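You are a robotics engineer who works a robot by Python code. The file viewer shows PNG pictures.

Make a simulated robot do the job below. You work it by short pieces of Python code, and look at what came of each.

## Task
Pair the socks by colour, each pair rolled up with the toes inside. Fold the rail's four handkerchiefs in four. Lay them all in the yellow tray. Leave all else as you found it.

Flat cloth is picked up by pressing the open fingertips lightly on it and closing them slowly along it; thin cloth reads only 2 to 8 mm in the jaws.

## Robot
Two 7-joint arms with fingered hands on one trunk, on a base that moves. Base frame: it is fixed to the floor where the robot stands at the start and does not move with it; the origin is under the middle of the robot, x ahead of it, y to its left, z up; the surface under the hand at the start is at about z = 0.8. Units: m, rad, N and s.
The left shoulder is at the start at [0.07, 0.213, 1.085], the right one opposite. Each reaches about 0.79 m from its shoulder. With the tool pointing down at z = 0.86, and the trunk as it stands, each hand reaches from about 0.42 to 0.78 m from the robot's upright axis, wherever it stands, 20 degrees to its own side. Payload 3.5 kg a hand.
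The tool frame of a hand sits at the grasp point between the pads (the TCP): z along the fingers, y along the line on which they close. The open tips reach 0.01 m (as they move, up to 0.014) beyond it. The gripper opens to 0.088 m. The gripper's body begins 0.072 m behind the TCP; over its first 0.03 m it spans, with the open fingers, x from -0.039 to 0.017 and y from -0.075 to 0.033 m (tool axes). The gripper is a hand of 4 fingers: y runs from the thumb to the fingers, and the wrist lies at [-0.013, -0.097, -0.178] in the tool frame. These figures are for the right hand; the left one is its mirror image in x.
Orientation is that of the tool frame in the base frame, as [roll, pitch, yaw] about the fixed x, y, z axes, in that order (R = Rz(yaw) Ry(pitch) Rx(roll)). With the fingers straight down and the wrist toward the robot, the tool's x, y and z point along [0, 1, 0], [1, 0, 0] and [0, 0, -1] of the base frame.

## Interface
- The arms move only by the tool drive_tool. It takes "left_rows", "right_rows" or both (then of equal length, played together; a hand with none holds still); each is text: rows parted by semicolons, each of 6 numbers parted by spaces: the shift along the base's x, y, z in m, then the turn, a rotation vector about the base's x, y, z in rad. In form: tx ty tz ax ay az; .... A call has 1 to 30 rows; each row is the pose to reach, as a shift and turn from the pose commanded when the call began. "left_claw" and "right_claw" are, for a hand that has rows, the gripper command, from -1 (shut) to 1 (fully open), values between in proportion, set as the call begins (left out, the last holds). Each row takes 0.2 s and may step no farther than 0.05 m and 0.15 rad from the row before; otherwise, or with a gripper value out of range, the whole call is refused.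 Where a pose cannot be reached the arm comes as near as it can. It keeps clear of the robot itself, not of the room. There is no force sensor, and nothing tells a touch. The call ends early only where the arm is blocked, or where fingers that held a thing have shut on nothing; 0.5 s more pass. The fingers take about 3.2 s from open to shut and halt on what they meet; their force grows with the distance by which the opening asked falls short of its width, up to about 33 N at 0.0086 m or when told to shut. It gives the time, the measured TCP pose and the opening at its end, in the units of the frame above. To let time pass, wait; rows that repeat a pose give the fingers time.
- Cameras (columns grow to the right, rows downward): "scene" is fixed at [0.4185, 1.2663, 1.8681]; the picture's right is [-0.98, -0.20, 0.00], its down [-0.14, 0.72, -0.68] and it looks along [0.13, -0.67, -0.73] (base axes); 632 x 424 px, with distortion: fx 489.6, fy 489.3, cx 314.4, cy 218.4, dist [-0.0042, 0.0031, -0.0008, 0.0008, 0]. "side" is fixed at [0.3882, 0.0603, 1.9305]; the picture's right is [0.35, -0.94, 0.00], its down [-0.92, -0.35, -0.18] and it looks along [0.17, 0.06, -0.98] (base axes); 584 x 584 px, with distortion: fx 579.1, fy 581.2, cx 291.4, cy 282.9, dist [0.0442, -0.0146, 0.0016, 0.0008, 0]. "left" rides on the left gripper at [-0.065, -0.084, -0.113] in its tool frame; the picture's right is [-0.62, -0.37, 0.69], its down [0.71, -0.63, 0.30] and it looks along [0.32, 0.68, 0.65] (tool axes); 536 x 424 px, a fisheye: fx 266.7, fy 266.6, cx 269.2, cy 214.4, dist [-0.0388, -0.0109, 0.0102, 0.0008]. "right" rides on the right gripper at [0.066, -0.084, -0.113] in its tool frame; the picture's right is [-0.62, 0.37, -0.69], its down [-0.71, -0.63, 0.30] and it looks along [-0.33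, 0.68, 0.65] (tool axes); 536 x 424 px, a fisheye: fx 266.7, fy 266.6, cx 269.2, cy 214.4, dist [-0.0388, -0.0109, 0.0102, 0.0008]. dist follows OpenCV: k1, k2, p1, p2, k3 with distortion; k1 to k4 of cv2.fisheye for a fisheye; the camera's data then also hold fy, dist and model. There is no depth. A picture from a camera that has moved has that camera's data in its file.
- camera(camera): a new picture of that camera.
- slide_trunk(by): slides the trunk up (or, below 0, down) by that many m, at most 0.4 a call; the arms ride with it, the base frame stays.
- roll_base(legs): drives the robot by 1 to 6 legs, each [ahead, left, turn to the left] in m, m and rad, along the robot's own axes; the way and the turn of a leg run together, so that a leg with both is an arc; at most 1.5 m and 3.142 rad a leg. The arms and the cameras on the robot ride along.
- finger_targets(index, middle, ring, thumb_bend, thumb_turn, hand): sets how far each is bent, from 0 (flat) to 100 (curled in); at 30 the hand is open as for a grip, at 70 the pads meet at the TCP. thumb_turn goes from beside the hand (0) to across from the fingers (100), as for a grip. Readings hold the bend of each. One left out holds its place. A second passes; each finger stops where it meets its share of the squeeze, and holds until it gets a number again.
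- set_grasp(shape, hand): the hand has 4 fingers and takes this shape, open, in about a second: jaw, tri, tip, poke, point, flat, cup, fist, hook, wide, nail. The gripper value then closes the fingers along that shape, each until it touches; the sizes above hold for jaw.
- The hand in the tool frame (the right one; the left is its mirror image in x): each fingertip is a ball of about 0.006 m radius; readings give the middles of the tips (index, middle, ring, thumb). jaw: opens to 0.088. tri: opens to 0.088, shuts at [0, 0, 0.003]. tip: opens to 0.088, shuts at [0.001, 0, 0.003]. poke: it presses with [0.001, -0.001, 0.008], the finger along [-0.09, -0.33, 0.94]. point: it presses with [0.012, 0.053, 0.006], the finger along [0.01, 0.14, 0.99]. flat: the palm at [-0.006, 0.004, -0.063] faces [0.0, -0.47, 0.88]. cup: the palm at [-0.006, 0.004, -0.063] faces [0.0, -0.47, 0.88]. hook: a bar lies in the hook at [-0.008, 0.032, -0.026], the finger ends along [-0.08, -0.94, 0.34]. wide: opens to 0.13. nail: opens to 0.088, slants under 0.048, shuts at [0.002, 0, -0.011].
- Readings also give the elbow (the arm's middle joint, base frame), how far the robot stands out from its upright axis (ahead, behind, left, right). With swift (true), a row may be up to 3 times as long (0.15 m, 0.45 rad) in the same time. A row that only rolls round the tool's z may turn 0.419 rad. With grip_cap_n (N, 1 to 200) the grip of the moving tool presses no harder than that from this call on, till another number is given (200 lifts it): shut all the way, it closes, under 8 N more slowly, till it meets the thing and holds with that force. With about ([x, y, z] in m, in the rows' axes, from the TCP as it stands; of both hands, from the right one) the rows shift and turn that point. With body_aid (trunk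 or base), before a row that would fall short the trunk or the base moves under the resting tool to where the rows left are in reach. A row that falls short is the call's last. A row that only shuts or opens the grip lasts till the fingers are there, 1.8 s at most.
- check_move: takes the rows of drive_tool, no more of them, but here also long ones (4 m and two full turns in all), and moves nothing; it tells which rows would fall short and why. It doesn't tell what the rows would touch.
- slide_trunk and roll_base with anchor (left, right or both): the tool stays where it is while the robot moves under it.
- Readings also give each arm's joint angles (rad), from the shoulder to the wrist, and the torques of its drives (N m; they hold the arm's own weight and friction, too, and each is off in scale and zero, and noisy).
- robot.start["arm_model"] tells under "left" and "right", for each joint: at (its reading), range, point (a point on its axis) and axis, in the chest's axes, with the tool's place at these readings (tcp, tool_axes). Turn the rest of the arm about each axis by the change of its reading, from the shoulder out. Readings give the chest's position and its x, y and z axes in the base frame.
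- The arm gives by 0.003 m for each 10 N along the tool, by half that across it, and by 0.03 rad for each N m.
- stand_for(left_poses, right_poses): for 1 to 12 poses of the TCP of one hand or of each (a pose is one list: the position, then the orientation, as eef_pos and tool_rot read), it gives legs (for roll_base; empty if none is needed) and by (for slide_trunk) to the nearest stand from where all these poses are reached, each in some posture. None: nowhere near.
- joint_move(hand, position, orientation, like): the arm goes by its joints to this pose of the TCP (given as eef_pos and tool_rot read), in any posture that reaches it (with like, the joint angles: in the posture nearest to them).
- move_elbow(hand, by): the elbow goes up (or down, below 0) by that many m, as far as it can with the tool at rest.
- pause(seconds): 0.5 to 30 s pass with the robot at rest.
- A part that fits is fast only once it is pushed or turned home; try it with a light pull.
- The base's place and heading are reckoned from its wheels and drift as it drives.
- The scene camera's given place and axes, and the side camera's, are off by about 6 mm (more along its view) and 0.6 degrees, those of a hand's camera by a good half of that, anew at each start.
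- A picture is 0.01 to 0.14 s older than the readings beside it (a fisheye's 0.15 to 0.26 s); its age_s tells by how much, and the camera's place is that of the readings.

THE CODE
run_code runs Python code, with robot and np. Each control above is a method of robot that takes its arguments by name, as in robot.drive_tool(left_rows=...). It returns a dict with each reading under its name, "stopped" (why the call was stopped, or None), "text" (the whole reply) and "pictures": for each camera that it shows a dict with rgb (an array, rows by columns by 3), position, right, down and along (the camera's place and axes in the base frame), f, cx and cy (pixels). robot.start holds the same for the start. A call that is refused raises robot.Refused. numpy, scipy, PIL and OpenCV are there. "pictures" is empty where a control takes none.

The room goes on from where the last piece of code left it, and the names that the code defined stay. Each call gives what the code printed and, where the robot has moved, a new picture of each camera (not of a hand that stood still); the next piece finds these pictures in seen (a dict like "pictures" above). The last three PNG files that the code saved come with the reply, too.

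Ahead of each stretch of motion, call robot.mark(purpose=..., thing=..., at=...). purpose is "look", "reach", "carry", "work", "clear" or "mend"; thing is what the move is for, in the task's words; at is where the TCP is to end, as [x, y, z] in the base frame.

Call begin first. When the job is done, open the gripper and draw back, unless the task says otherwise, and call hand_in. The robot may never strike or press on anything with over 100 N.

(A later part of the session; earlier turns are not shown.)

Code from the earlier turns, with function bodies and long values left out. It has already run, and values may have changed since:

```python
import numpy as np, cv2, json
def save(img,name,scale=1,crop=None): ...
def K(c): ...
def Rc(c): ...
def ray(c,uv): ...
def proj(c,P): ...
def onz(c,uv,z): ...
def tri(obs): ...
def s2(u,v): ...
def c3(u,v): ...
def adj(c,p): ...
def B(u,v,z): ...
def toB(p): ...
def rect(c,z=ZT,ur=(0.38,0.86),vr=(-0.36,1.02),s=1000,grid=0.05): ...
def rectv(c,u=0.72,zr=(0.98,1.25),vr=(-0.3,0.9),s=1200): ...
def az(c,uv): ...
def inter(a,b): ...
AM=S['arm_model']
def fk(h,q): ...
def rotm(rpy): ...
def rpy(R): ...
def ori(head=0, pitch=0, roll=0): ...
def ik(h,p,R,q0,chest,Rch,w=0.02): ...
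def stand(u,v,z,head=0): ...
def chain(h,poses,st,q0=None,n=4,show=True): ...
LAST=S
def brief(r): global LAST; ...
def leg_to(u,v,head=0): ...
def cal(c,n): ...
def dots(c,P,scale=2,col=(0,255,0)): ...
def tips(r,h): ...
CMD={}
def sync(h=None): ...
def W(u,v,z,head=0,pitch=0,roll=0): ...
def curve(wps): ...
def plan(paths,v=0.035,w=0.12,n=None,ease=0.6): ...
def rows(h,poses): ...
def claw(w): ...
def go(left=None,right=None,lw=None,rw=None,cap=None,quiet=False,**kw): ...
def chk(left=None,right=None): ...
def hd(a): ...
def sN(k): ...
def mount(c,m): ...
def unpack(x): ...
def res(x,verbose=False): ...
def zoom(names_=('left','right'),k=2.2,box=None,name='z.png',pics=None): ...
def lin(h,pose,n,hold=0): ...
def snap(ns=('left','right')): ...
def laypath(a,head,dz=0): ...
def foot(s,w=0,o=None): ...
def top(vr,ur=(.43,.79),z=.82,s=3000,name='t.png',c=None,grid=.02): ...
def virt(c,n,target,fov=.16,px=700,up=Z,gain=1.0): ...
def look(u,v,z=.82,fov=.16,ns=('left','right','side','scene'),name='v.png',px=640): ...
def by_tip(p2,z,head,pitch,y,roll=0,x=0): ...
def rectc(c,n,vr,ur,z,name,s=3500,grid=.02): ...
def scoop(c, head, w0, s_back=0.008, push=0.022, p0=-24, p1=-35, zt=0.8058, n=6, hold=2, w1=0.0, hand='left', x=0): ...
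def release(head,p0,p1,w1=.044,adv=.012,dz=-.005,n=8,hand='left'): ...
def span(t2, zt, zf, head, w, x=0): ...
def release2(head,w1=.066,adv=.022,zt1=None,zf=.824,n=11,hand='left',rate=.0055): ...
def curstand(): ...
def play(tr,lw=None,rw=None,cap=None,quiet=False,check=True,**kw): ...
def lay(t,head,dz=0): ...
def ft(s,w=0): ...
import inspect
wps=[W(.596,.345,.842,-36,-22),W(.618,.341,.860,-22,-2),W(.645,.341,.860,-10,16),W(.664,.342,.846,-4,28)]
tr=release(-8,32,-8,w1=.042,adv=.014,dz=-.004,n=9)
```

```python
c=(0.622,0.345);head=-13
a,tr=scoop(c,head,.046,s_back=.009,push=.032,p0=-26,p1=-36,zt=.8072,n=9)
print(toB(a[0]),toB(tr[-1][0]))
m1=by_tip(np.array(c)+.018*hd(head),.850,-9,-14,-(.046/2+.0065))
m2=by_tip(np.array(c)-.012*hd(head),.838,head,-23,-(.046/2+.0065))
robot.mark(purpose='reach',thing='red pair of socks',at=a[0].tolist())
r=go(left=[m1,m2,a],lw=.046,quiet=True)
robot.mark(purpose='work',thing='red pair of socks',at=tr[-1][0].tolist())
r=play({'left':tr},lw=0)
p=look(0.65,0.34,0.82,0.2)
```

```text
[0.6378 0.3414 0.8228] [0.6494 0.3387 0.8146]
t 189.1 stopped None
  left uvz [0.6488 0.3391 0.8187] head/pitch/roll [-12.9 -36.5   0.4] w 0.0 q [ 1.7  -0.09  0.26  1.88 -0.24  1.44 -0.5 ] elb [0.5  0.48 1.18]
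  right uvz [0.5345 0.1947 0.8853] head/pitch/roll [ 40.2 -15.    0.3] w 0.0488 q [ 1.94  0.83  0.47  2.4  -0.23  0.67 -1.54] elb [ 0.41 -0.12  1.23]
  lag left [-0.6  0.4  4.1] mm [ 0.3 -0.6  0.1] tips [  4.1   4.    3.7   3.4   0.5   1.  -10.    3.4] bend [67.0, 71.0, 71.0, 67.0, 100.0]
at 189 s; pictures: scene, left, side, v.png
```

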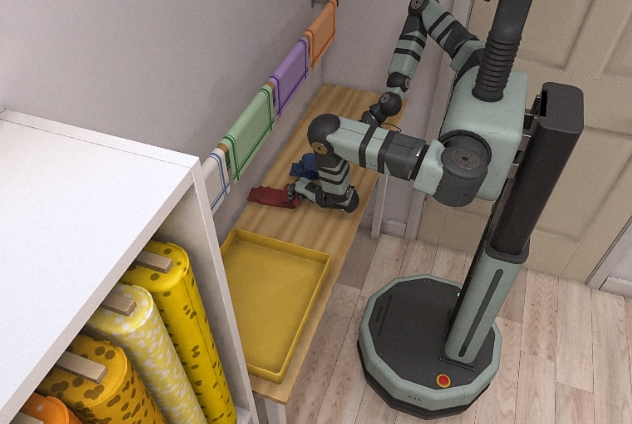

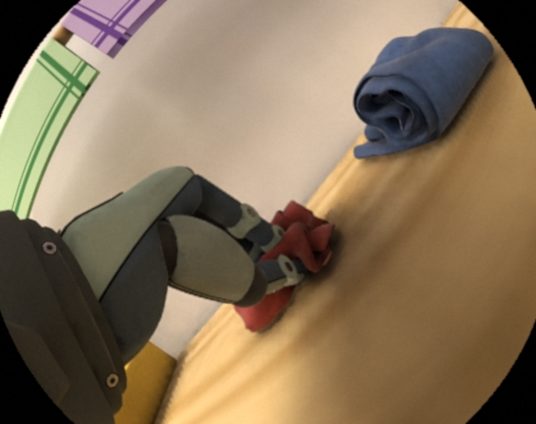

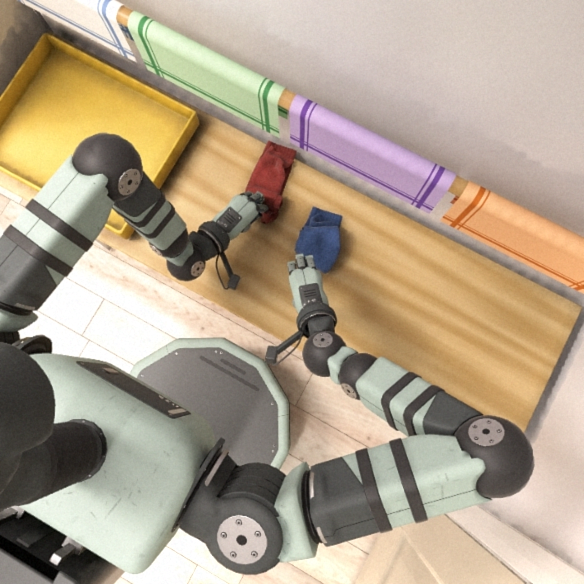

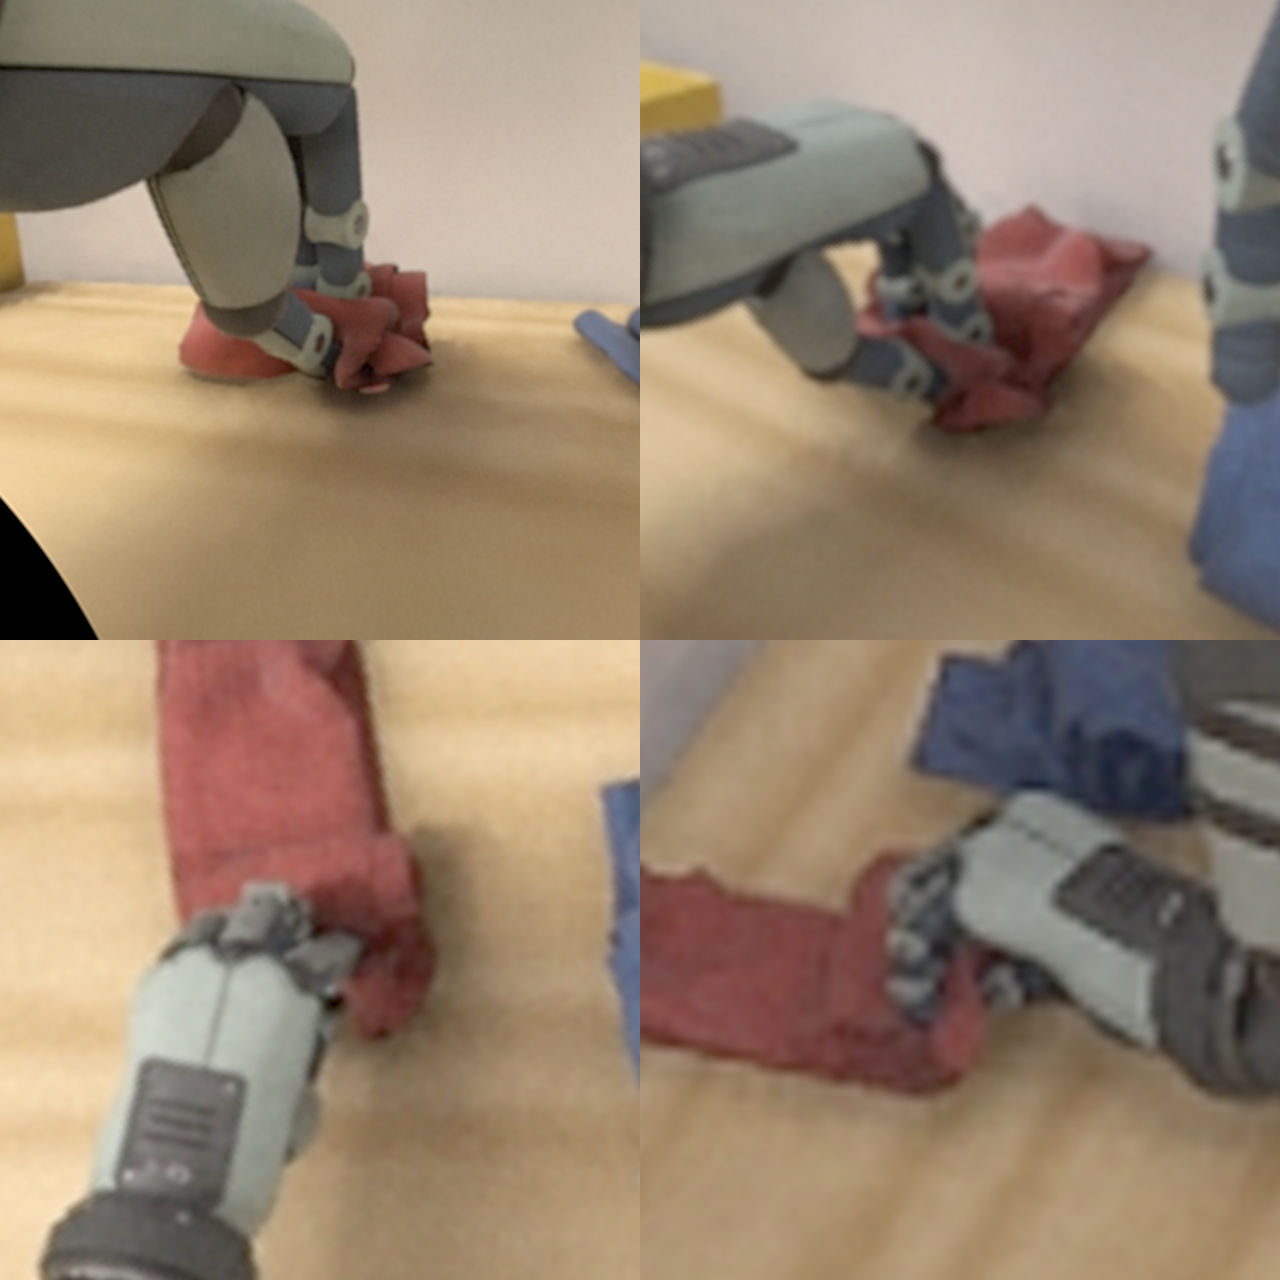

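```python
p=look(0.64,0.205,0.82,0.18)
top((0.10,0.42),ur=(.52,.79),z=.82,s=3500)
```

```text
at 191 s; pictures: v.png, t.png
```

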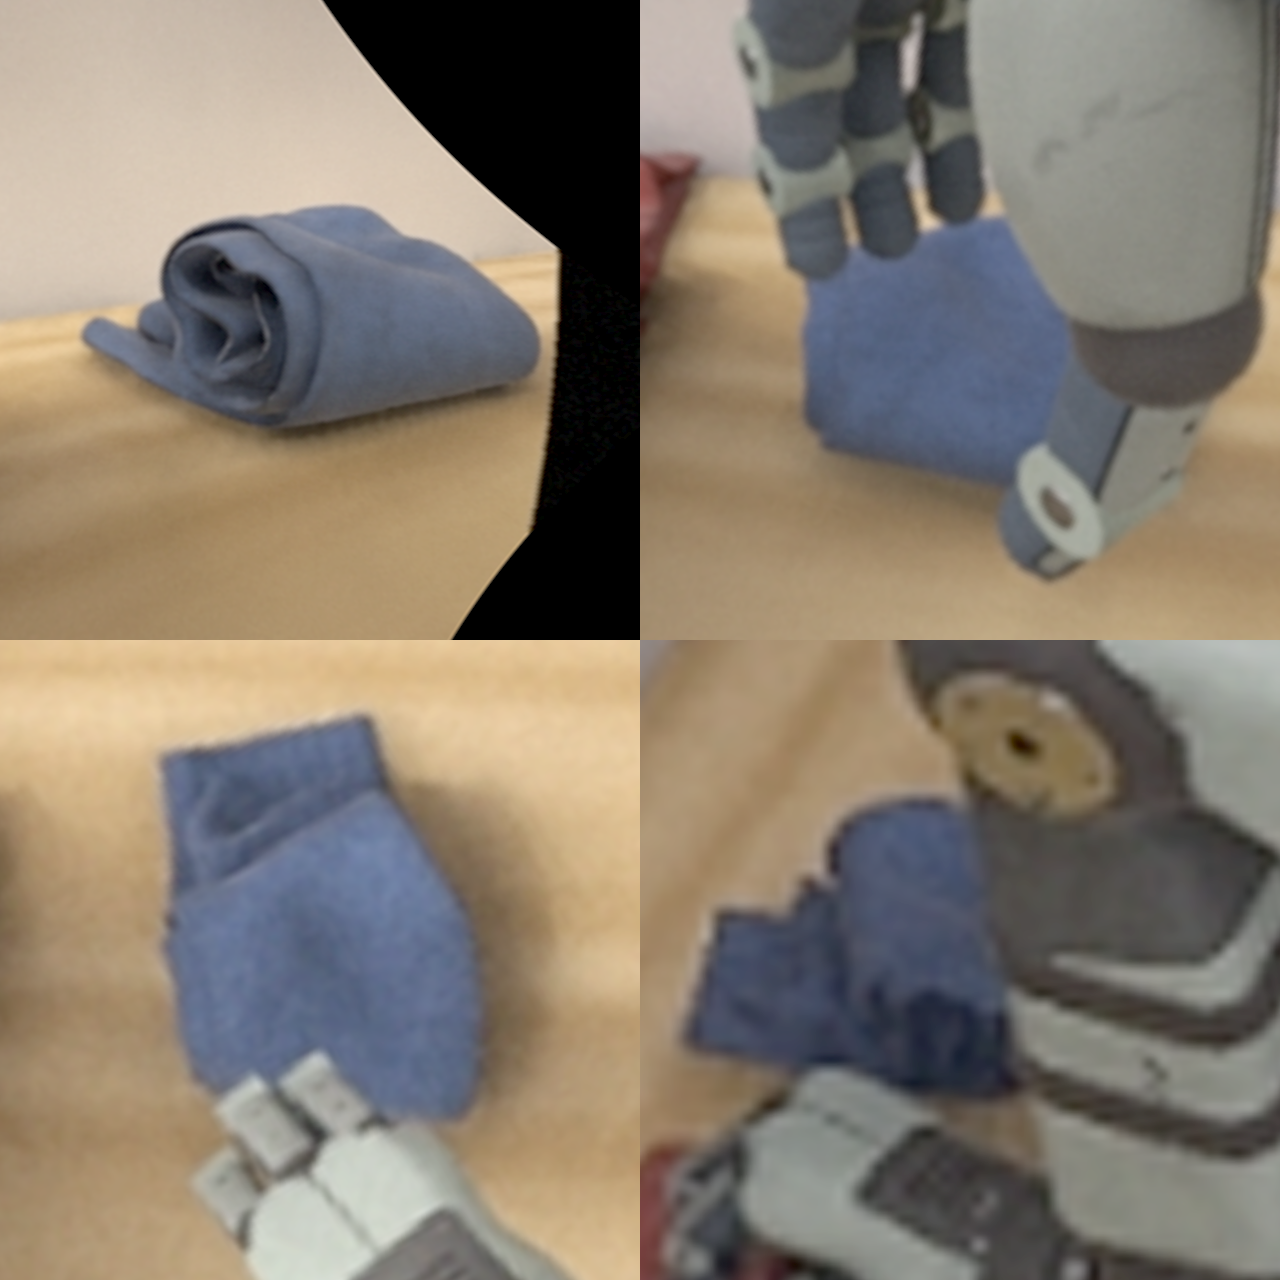

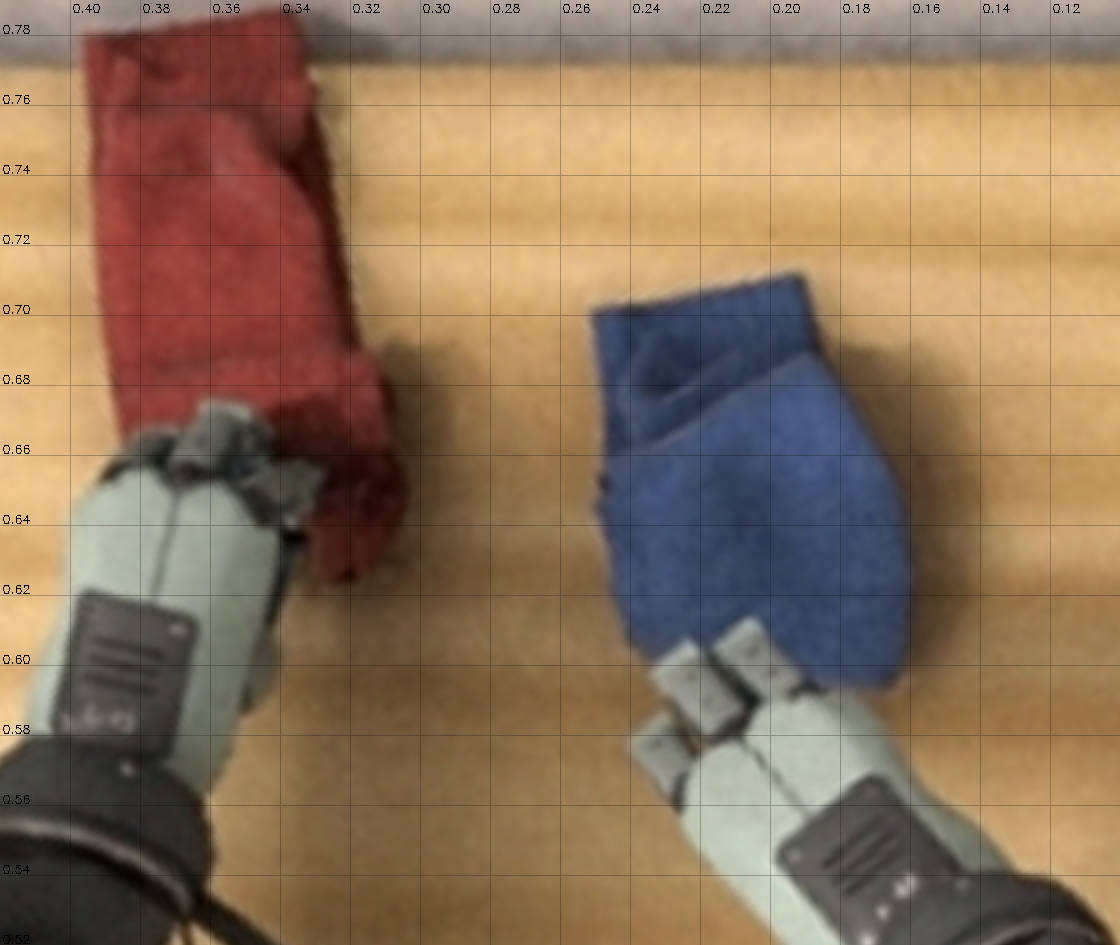

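```python
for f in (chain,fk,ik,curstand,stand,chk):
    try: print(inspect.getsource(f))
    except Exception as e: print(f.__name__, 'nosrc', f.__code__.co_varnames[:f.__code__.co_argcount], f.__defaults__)
L=[W(.625,.337,.824,-8,-32),W(.585,.333,.825,-2,-27),W(.556,.330,.828,2,-24)]
print(chk(left=L,right=[W(.55,.14,.89,42,-15),W(.565,.09,.895,43,-15),W(.58,.04,.90,45,-15)]))
for hh in (30,45,55):
    print(chain('right',[W(.55,.14,.89,42,-15),W(.58,.04,.90,hh,-15)],curstand(),LAST['right_joint angles']))
```

```text
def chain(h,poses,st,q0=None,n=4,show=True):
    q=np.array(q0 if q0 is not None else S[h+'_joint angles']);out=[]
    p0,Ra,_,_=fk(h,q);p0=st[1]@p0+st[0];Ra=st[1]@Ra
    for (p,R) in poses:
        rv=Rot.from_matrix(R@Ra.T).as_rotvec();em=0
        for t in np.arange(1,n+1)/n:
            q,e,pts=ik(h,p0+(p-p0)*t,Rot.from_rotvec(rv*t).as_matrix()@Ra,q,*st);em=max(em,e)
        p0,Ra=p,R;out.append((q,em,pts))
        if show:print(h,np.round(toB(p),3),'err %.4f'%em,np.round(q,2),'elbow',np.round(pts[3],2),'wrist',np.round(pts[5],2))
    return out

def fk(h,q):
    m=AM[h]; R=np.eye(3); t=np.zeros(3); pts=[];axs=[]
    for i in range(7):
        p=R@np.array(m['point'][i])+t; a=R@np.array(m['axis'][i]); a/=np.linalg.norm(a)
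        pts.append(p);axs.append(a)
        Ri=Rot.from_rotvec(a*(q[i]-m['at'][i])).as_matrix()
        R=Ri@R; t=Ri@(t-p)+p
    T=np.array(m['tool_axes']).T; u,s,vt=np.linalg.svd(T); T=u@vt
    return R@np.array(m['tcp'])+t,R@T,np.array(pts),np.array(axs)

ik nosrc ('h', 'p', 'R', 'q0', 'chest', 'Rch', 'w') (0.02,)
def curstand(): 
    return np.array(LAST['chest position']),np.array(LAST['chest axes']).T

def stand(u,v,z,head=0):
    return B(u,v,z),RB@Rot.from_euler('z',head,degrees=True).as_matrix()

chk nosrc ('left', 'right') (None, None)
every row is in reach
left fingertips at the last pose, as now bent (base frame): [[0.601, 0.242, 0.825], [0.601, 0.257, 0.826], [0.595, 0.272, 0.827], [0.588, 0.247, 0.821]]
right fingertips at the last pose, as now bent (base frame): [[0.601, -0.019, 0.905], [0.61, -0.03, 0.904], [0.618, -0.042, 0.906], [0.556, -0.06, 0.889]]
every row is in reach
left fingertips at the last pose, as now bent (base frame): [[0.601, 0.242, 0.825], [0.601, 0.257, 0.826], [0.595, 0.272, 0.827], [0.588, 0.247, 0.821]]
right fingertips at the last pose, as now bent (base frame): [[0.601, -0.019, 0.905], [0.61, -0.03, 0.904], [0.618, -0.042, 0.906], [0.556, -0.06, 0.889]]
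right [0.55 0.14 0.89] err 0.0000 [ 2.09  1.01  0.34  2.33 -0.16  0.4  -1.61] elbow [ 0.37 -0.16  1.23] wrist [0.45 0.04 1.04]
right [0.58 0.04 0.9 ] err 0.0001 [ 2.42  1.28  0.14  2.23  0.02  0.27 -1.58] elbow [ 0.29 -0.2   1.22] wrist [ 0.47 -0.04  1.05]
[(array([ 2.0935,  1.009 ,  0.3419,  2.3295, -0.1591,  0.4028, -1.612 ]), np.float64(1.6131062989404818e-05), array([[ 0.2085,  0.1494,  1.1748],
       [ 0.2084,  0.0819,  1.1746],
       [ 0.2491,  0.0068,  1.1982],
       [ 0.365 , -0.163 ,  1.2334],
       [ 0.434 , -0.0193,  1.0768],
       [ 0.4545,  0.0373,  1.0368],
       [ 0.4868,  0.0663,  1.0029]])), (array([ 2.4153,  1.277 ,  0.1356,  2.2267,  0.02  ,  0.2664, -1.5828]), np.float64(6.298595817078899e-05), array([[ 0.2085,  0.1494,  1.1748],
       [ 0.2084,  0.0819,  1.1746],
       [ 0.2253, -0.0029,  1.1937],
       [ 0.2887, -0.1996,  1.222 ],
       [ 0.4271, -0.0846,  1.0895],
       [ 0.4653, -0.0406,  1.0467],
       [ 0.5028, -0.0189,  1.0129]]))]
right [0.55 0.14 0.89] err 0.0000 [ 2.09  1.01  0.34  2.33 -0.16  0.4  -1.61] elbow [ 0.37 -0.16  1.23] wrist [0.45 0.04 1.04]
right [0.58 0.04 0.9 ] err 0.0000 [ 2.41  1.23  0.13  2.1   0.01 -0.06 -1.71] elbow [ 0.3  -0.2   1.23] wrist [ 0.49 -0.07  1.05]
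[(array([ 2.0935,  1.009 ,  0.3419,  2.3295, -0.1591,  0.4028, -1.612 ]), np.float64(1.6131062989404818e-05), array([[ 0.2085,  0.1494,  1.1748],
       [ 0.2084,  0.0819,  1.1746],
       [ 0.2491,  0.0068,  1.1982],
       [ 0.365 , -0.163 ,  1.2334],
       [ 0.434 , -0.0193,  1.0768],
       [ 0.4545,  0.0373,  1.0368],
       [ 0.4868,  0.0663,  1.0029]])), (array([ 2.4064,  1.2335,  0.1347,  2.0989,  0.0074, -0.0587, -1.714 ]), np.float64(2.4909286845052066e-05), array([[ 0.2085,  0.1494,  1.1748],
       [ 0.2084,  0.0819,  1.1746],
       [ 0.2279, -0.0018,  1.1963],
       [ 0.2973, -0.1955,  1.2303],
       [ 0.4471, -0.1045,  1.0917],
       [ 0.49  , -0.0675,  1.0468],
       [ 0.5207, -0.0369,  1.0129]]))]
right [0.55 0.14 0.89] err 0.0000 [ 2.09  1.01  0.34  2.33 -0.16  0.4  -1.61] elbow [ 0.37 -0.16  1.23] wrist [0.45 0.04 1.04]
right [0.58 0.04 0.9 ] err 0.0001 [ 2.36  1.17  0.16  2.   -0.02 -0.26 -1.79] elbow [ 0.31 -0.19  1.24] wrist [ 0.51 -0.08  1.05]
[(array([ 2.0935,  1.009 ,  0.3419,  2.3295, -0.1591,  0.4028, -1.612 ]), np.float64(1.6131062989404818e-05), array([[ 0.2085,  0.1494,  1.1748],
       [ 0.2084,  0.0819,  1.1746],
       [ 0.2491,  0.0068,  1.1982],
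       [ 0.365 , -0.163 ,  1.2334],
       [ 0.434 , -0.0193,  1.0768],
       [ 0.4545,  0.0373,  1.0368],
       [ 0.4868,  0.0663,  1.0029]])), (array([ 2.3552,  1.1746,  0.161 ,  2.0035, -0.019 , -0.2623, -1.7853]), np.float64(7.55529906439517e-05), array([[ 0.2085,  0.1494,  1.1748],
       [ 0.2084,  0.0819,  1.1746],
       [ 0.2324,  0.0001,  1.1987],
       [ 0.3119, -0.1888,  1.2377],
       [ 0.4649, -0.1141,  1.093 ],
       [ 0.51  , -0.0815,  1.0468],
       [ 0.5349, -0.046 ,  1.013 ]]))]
at 191 s; pictures: scene, side
```

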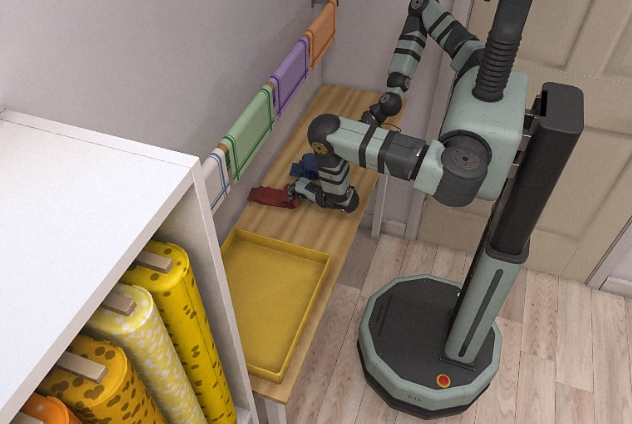

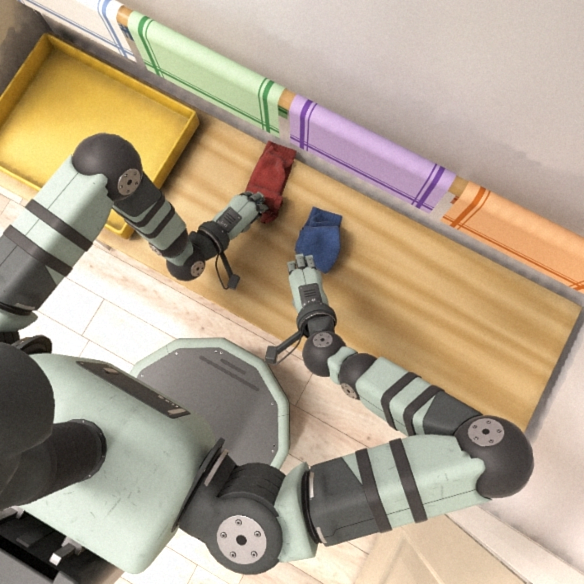

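```python
L=[W(.625,.337,.824,-8,-32),W(.585,.333,.825,-2,-27),W(.556,.330,.828,2,-24)]
robot.mark(purpose='work',thing='red pair of socks',at=L[-1][0].tolist())
r=go(left=L,right=[W(.54,.14,.89,44,-15),W(.545,.09,.895,48,-15),W(.55,.05,.90,50,-15)],v=.025,quiet=True)
p1=look(0.60,0.34,0.82,0.22,name='v0.png')
wps=[W(.562,.332,.846,3,-14),W(.580,.335,.861,4,0),W(.604,.338,.864,5,15),W(.624,.341,.854,5,28)]
robot.mark(purpose='work',thing='red pair of socks',at=wps[-1][0].tolist())
r=go(left=wps,v=.02,w=.1)
p=look(0.62,0.34,0.82,0.2)
```

```text
t 196.2 stopped None
  left uvz [0.6233 0.3408 0.8529] head/pitch/roll [ 5.  28.1  0. ] w 0.0 q [ 0.56 -0.03  2.56  1.58 -0.48  1.98 -2.95] elb [0.39 0.49 0.94]
  right uvz [0.55   0.0507 0.8993] head/pitch/roll [ 49.7 -15.1   0. ] w 0.0488 q [ 2.57  1.32  0.    2.19  0.08 -0.08 -1.82] elb [ 0.27 -0.2   1.22]
  lag left [-0.7 -0.2 -1.1] mm [-0.   0.1 -0. ] tips [ 4.1  4.   2.   3.3 -6.6 -3.8 -9.2  3.2] bend [68.0, 71.0, 74.0, 67.0, 100.0]
at 196 s; pictures: scene, right, left, side, v0.png, v.png
```

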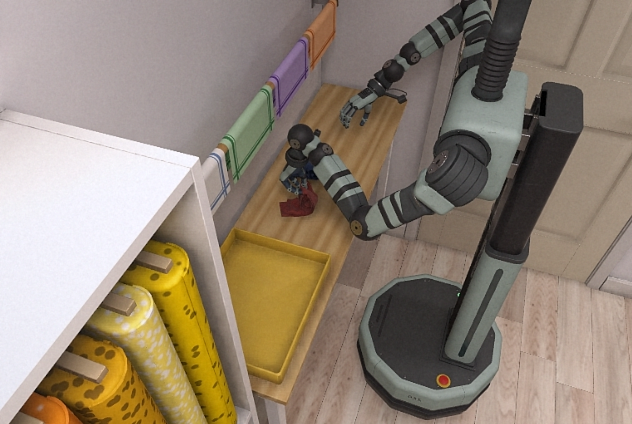

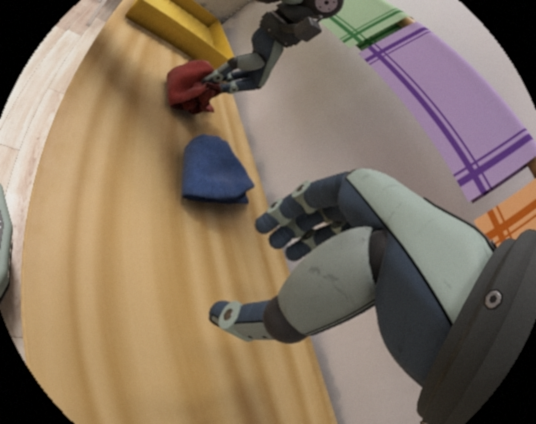

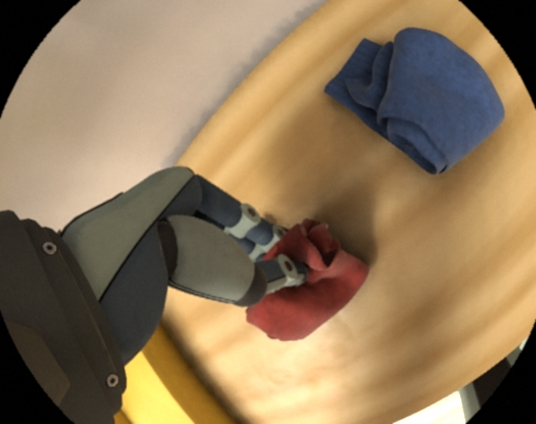

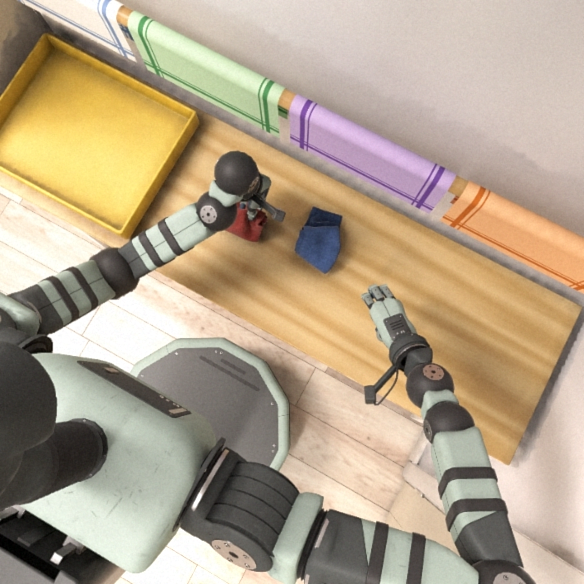

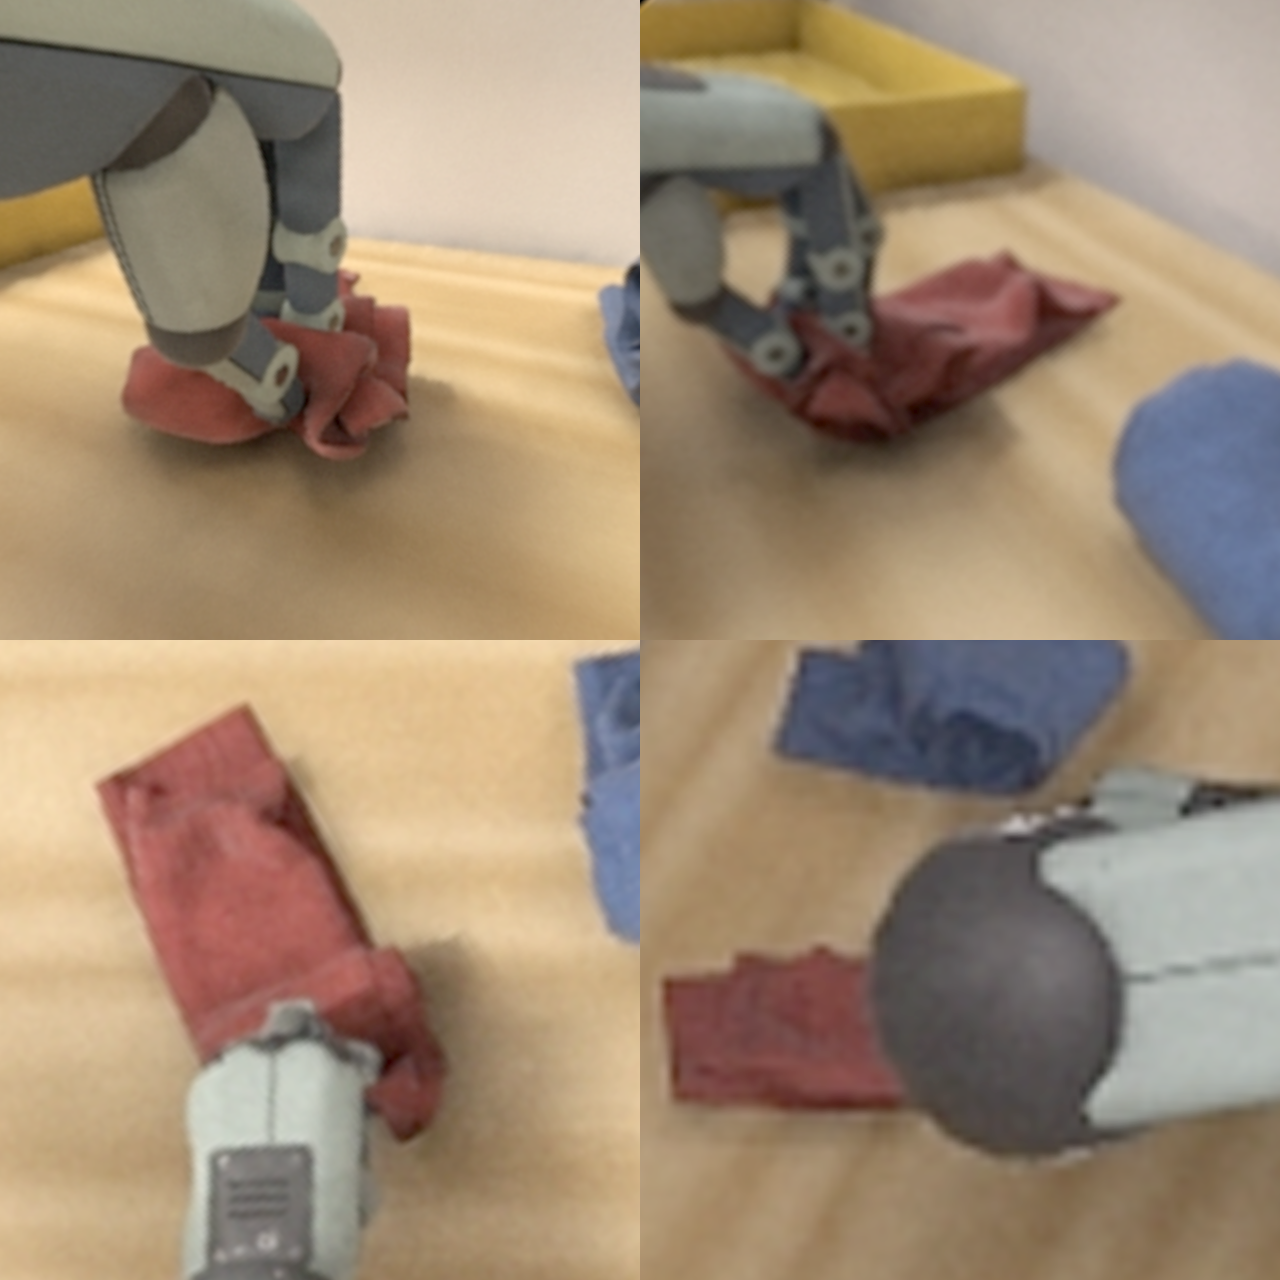

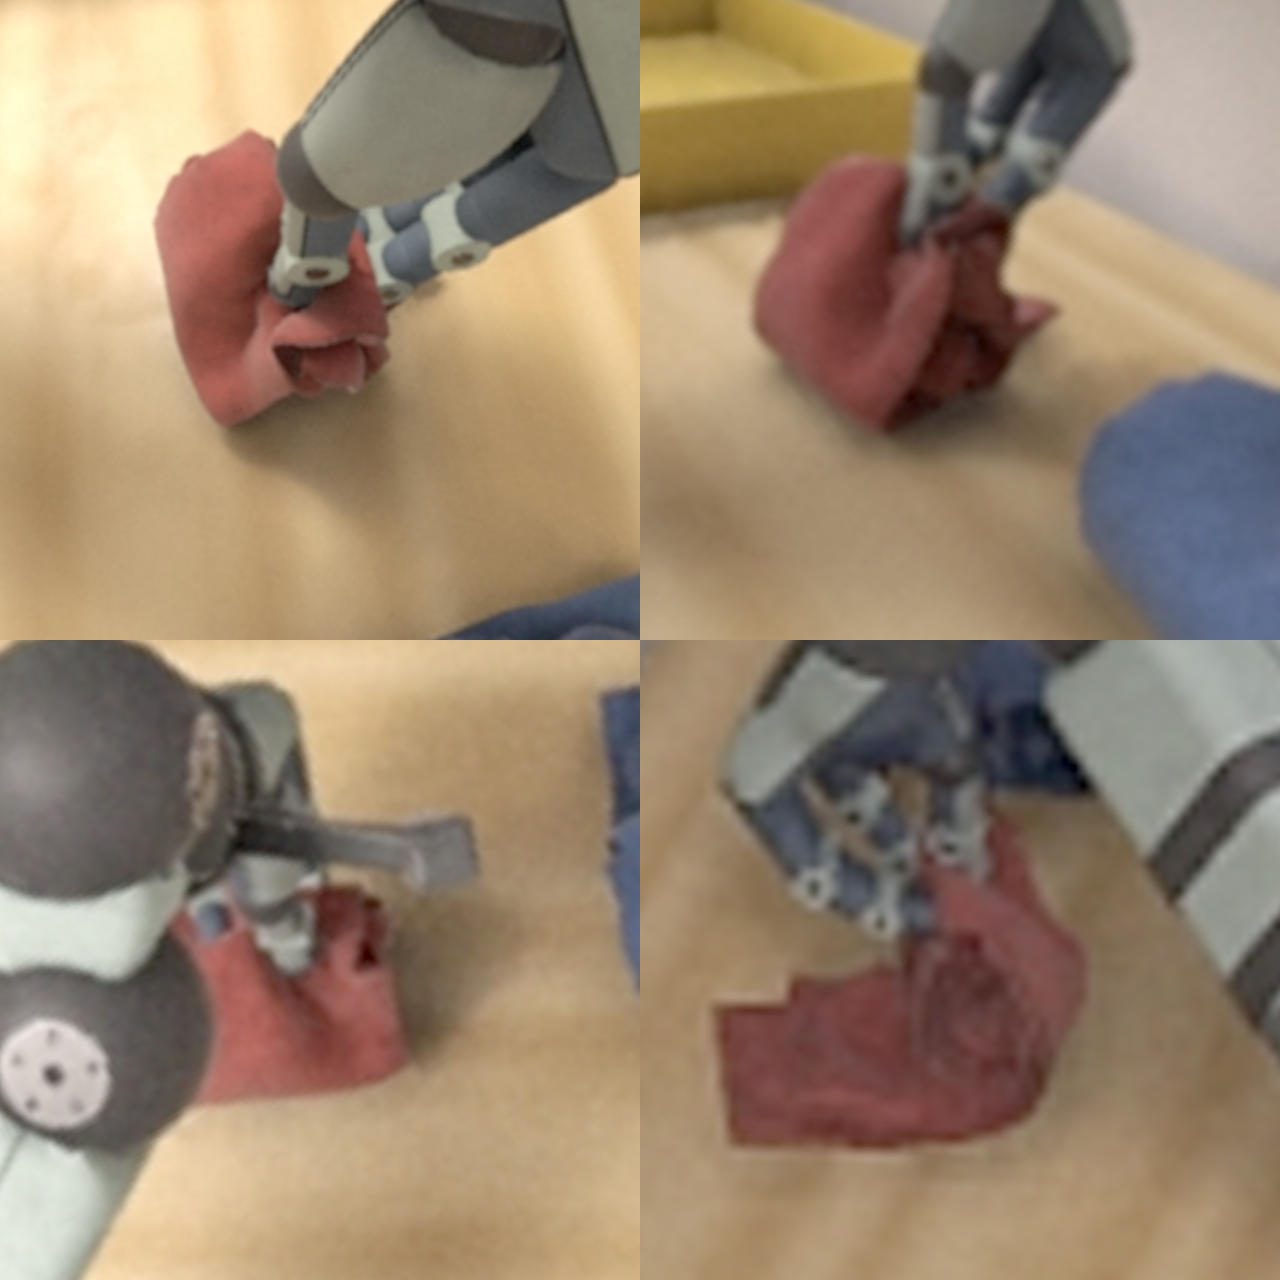

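```python
a=rectc(p['scene'],'scene',(0.26,0.48),(.53,.73),.806,'a.png',3500)
b=rectc(p['right'],'right',(0.26,0.48),(.53,.73),.806,'b.png',3500)
print(AM['left']['range'])
```

```text
[[-1.15192, 2.96706], [-0.40143, 2.56563], [-2.56563, 2.56563], [0.03491, 2.51327], [-1.46608, 1.46608], [-2.00713, 2.00713], [-3.00197, 3.00197]]
at 196 s; pictures: a.png, b.png
```

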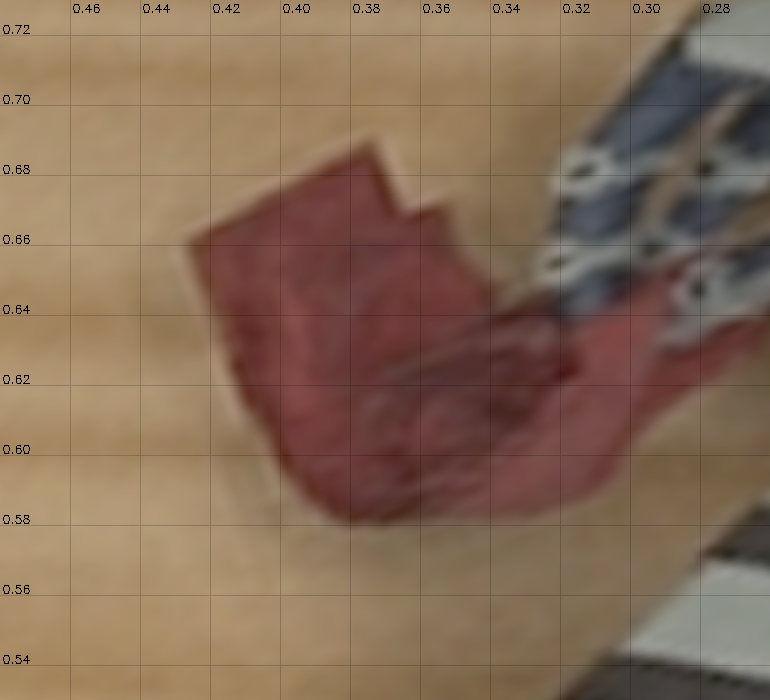

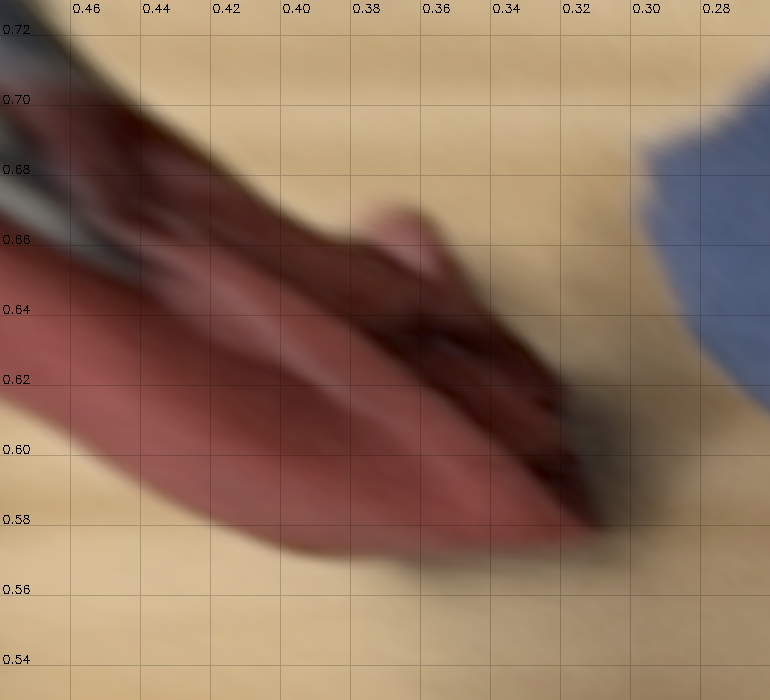

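```python
for hh,pp in ((22,28),(16,28),(10,28),(22,20),(5,28)):
    print(hh,pp); t=chk(left=[W(.632,.36,.85,(5+hh)/2,pp),W(.640,.376,.838,hh,pp)])
print(LAST['chest position'],LAST['left_joint angles'])
```

```text
22 28
every row is in reach
left fingertips at the last pose, as now bent (base frame): [[0.689, 0.277, 0.832], [0.684, 0.291, 0.834], [0.676, 0.302, 0.843], [0.676, 0.279, 0.84]]
16 28
every row is in reach
left fingertips at the last pose, as now bent (base frame): [[0.688, 0.276, 0.832], [0.685, 0.291, 0.834], [0.678, 0.303, 0.843], [0.676, 0.28, 0.84]]
10 28
left hand would fall short: row 2 (row 2: joint 3, 7 at its end (1 is at the shoulder); short by 0.012 m and 0.017 rad; another posture of the arm reaches the last pose; with body_aid the robot looks for a place from which the rows are in reach)
left fingertips at the last pose, as now bent (base frame): [[0.688, 0.276, 0.832], [0.686, 0.291, 0.834], [0.68, 0.304, 0.843], [0.676, 0.281, 0.84]]
22 20
every row is in reach
left fingertips at the last pose, as now bent (base frame): [[0.69, 0.277, 0.832], [0.685, 0.291, 0.834], [0.675, 0.302, 0.843], [0.676, 0.279, 0.838]]
5 28
left hand would fall short: row 1, 2 (row 1: joint 3, 6, 7 at its end (1 is at the shoulder); short by 0.008 m and 0.0 rad; another posture of the arm reaches the last pose; with body_aid the robot looks for a place from which the rows are in reach)
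left fingertips at the last pose, as now bent (base frame): [[0.687, 0.276, 0.832], [0.687, 0.291, 0.834], [0.682, 0.304, 0.843], [0.676, 0.282, 0.84]]
[0.1825, 0.2717, 1.1745] [0.565, -0.028, 2.562, 1.578, -0.476, 1.984, -2.948]
at 196 s; pictures: scene, side
```

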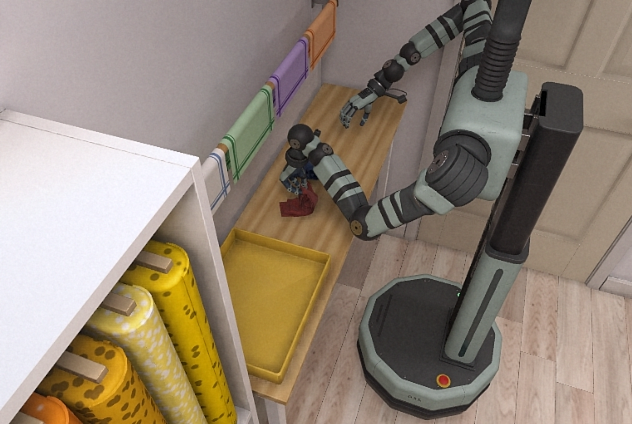

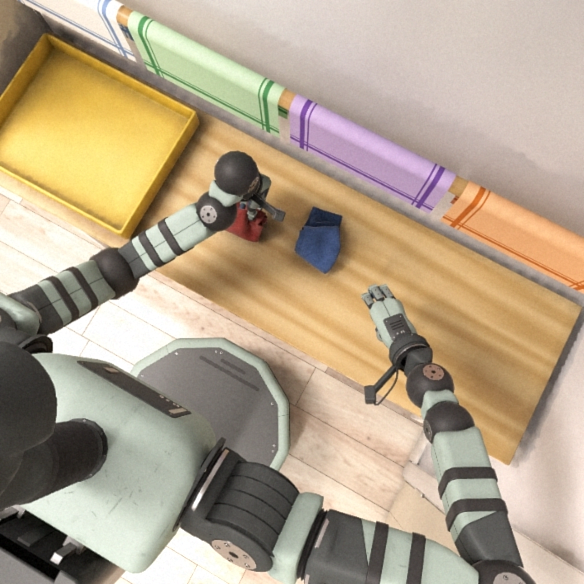

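```python
r=go(left=[W(.632,.36,.85,13,28),W(.640,.373,.838,20,28)],v=.012,w=.08)
p=look(0.62,0.37,0.82,0.2)
```

```text
t 197.6 stopped None
  left uvz [0.6396 0.3729 0.8375] head/pitch/roll [19.9 28.1  0.2] w 0.0 q [ 0.57  0.03  2.58  1.52 -0.55  1.96 -2.81] elb [0.39 0.5  0.94]
  right uvz [0.5499 0.0507 0.8994] head/pitch/roll [ 49.7 -15.1   0. ] w 0.0488 q [ 2.57  1.32  0.    2.18  0.08 -0.09 -1.82] elb [ 0.27 -0.2   1.22]
  lag left [-0.4 -0.1 -0.5] mm [ 0.1  0.2 -0.1] tips [ 4.1  4.   2.   3.3 -6.6 -3.8 -9.2  3.2] bend [68.0, 71.0, 74.0, 67.0, 100.0]
at 198 s; pictures: scene, left, side, v.png
```

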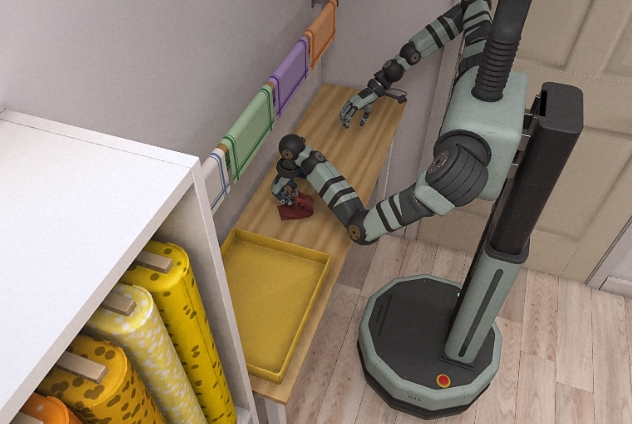

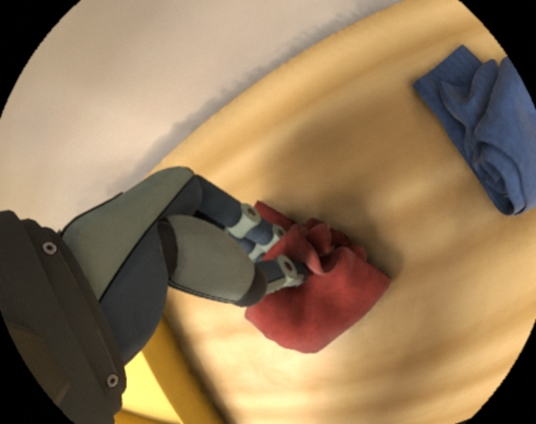

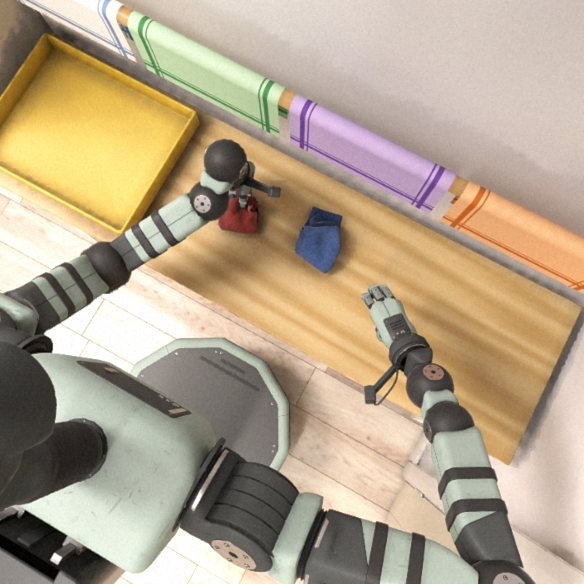

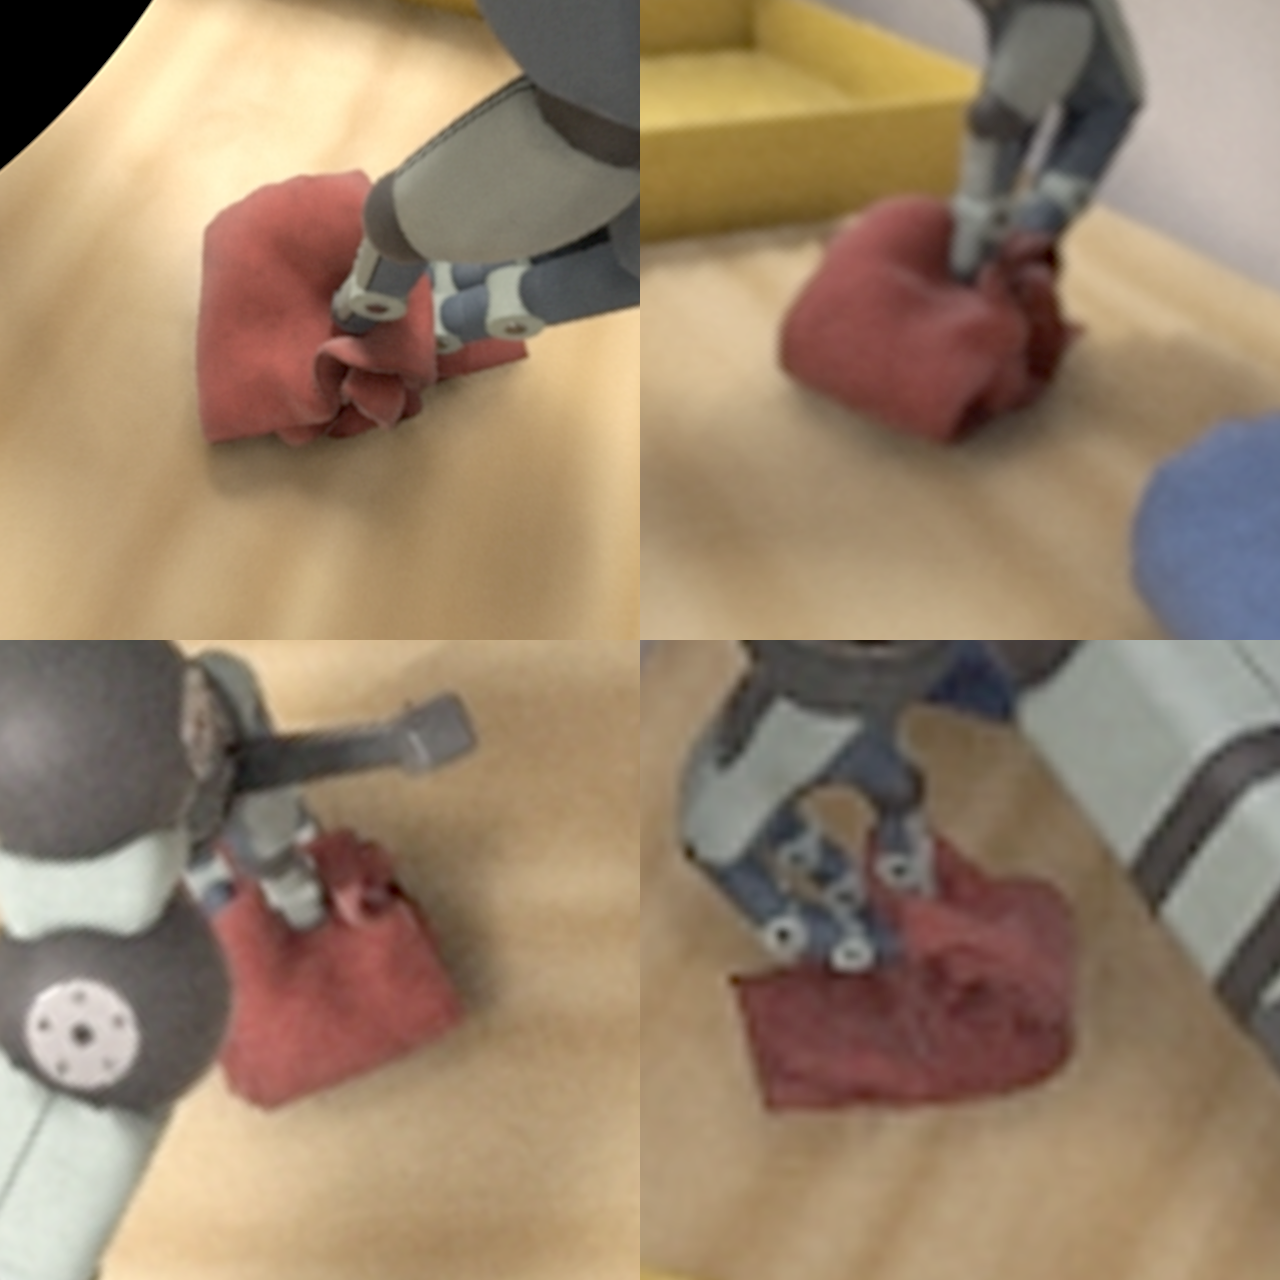

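```python
tr=release(20,28,-6,w1=.05,adv=.012,dz=-.006,n=10)
print([np.round(toB(t[0]),3).tolist() for t in tr])
_=chain('left',tr[1::2],curstand(),LAST['left_joint angles'])
robot.mark(purpose='clear',thing='red pair of socks',at=tr[-1][0].tolist())
r=play({'left':tr},lw=.05)
p=look(0.63,0.37,0.82,0.2)
```

```text
[[0.643, 0.374, 0.837], [0.646, 0.375, 0.835], [0.65, 0.377, 0.834], [0.654, 0.378, 0.833], [0.657, 0.379, 0.832], [0.661, 0.381, 0.833], [0.665, 0.382, 0.834], [0.668, 0.383, 0.835], [0.672, 0.385, 0.837], [0.673, 0.385, 0.839]]
left [0.646 0.375 0.835] err 0.0000 [ 0.56  0.08  2.48  1.57 -0.62  1.88 -2.79] elbow [0.39 0.51 0.94] wrist [0.62 0.38 1.04]
left [0.654 0.378 0.833] err 0.0000 [ 0.56  0.14  2.39  1.62 -0.63  1.79 -2.72] elbow [0.38 0.53 0.94] wrist [0.6  0.37 1.03]
left [0.661 0.381 0.833] err 0.0000 [ 0.57  0.21  2.28  1.67 -0.65  1.72 -2.64] elbow [0.38 0.55 0.94] wrist [0.59 0.37 1.02]
left [0.668 0.383 0.835] err 0.0000 [ 0.62  0.28  2.15  1.7  -0.67  1.66 -2.53] elbow [0.39 0.57 0.95] wrist [0.58 0.36 1.01]
left [0.673 0.385 0.839] err 0.0000 [ 0.7   0.36  1.96  1.73 -0.71  1.62 -2.4 ] elbow [0.4  0.59 0.96] wrist [0.56 0.36 1.01]
t 200.6 stopped None
  left uvz [0.6727 0.3846 0.8388] head/pitch/roll [19.9 -5.9  0.2] w 0.0502 q [ 0.7   0.37  1.97  1.75 -0.63  1.63 -2.33] elb [0.4  0.59 0.96]
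  right uvz [0.5499 0.0507 0.8993] head/pitch/roll [ 49.7 -15.1   0. ] w 0.0488 q [ 2.57  1.32  0.    2.18  0.08 -0.09 -1.82] elb [ 0.27 -0.2   1.22]
  lag left [-0.2 -0.3 -0.3] mm [ 0.1  0.2 -0.1] tips [ 30.6   2.8  30.1   3.7  32.5   0.1 -32.4   1.6] bend [47.0, 47.0, 47.0, 48.0, 100.0]
at 201 s; pictures: scene, left, side, v.png
```

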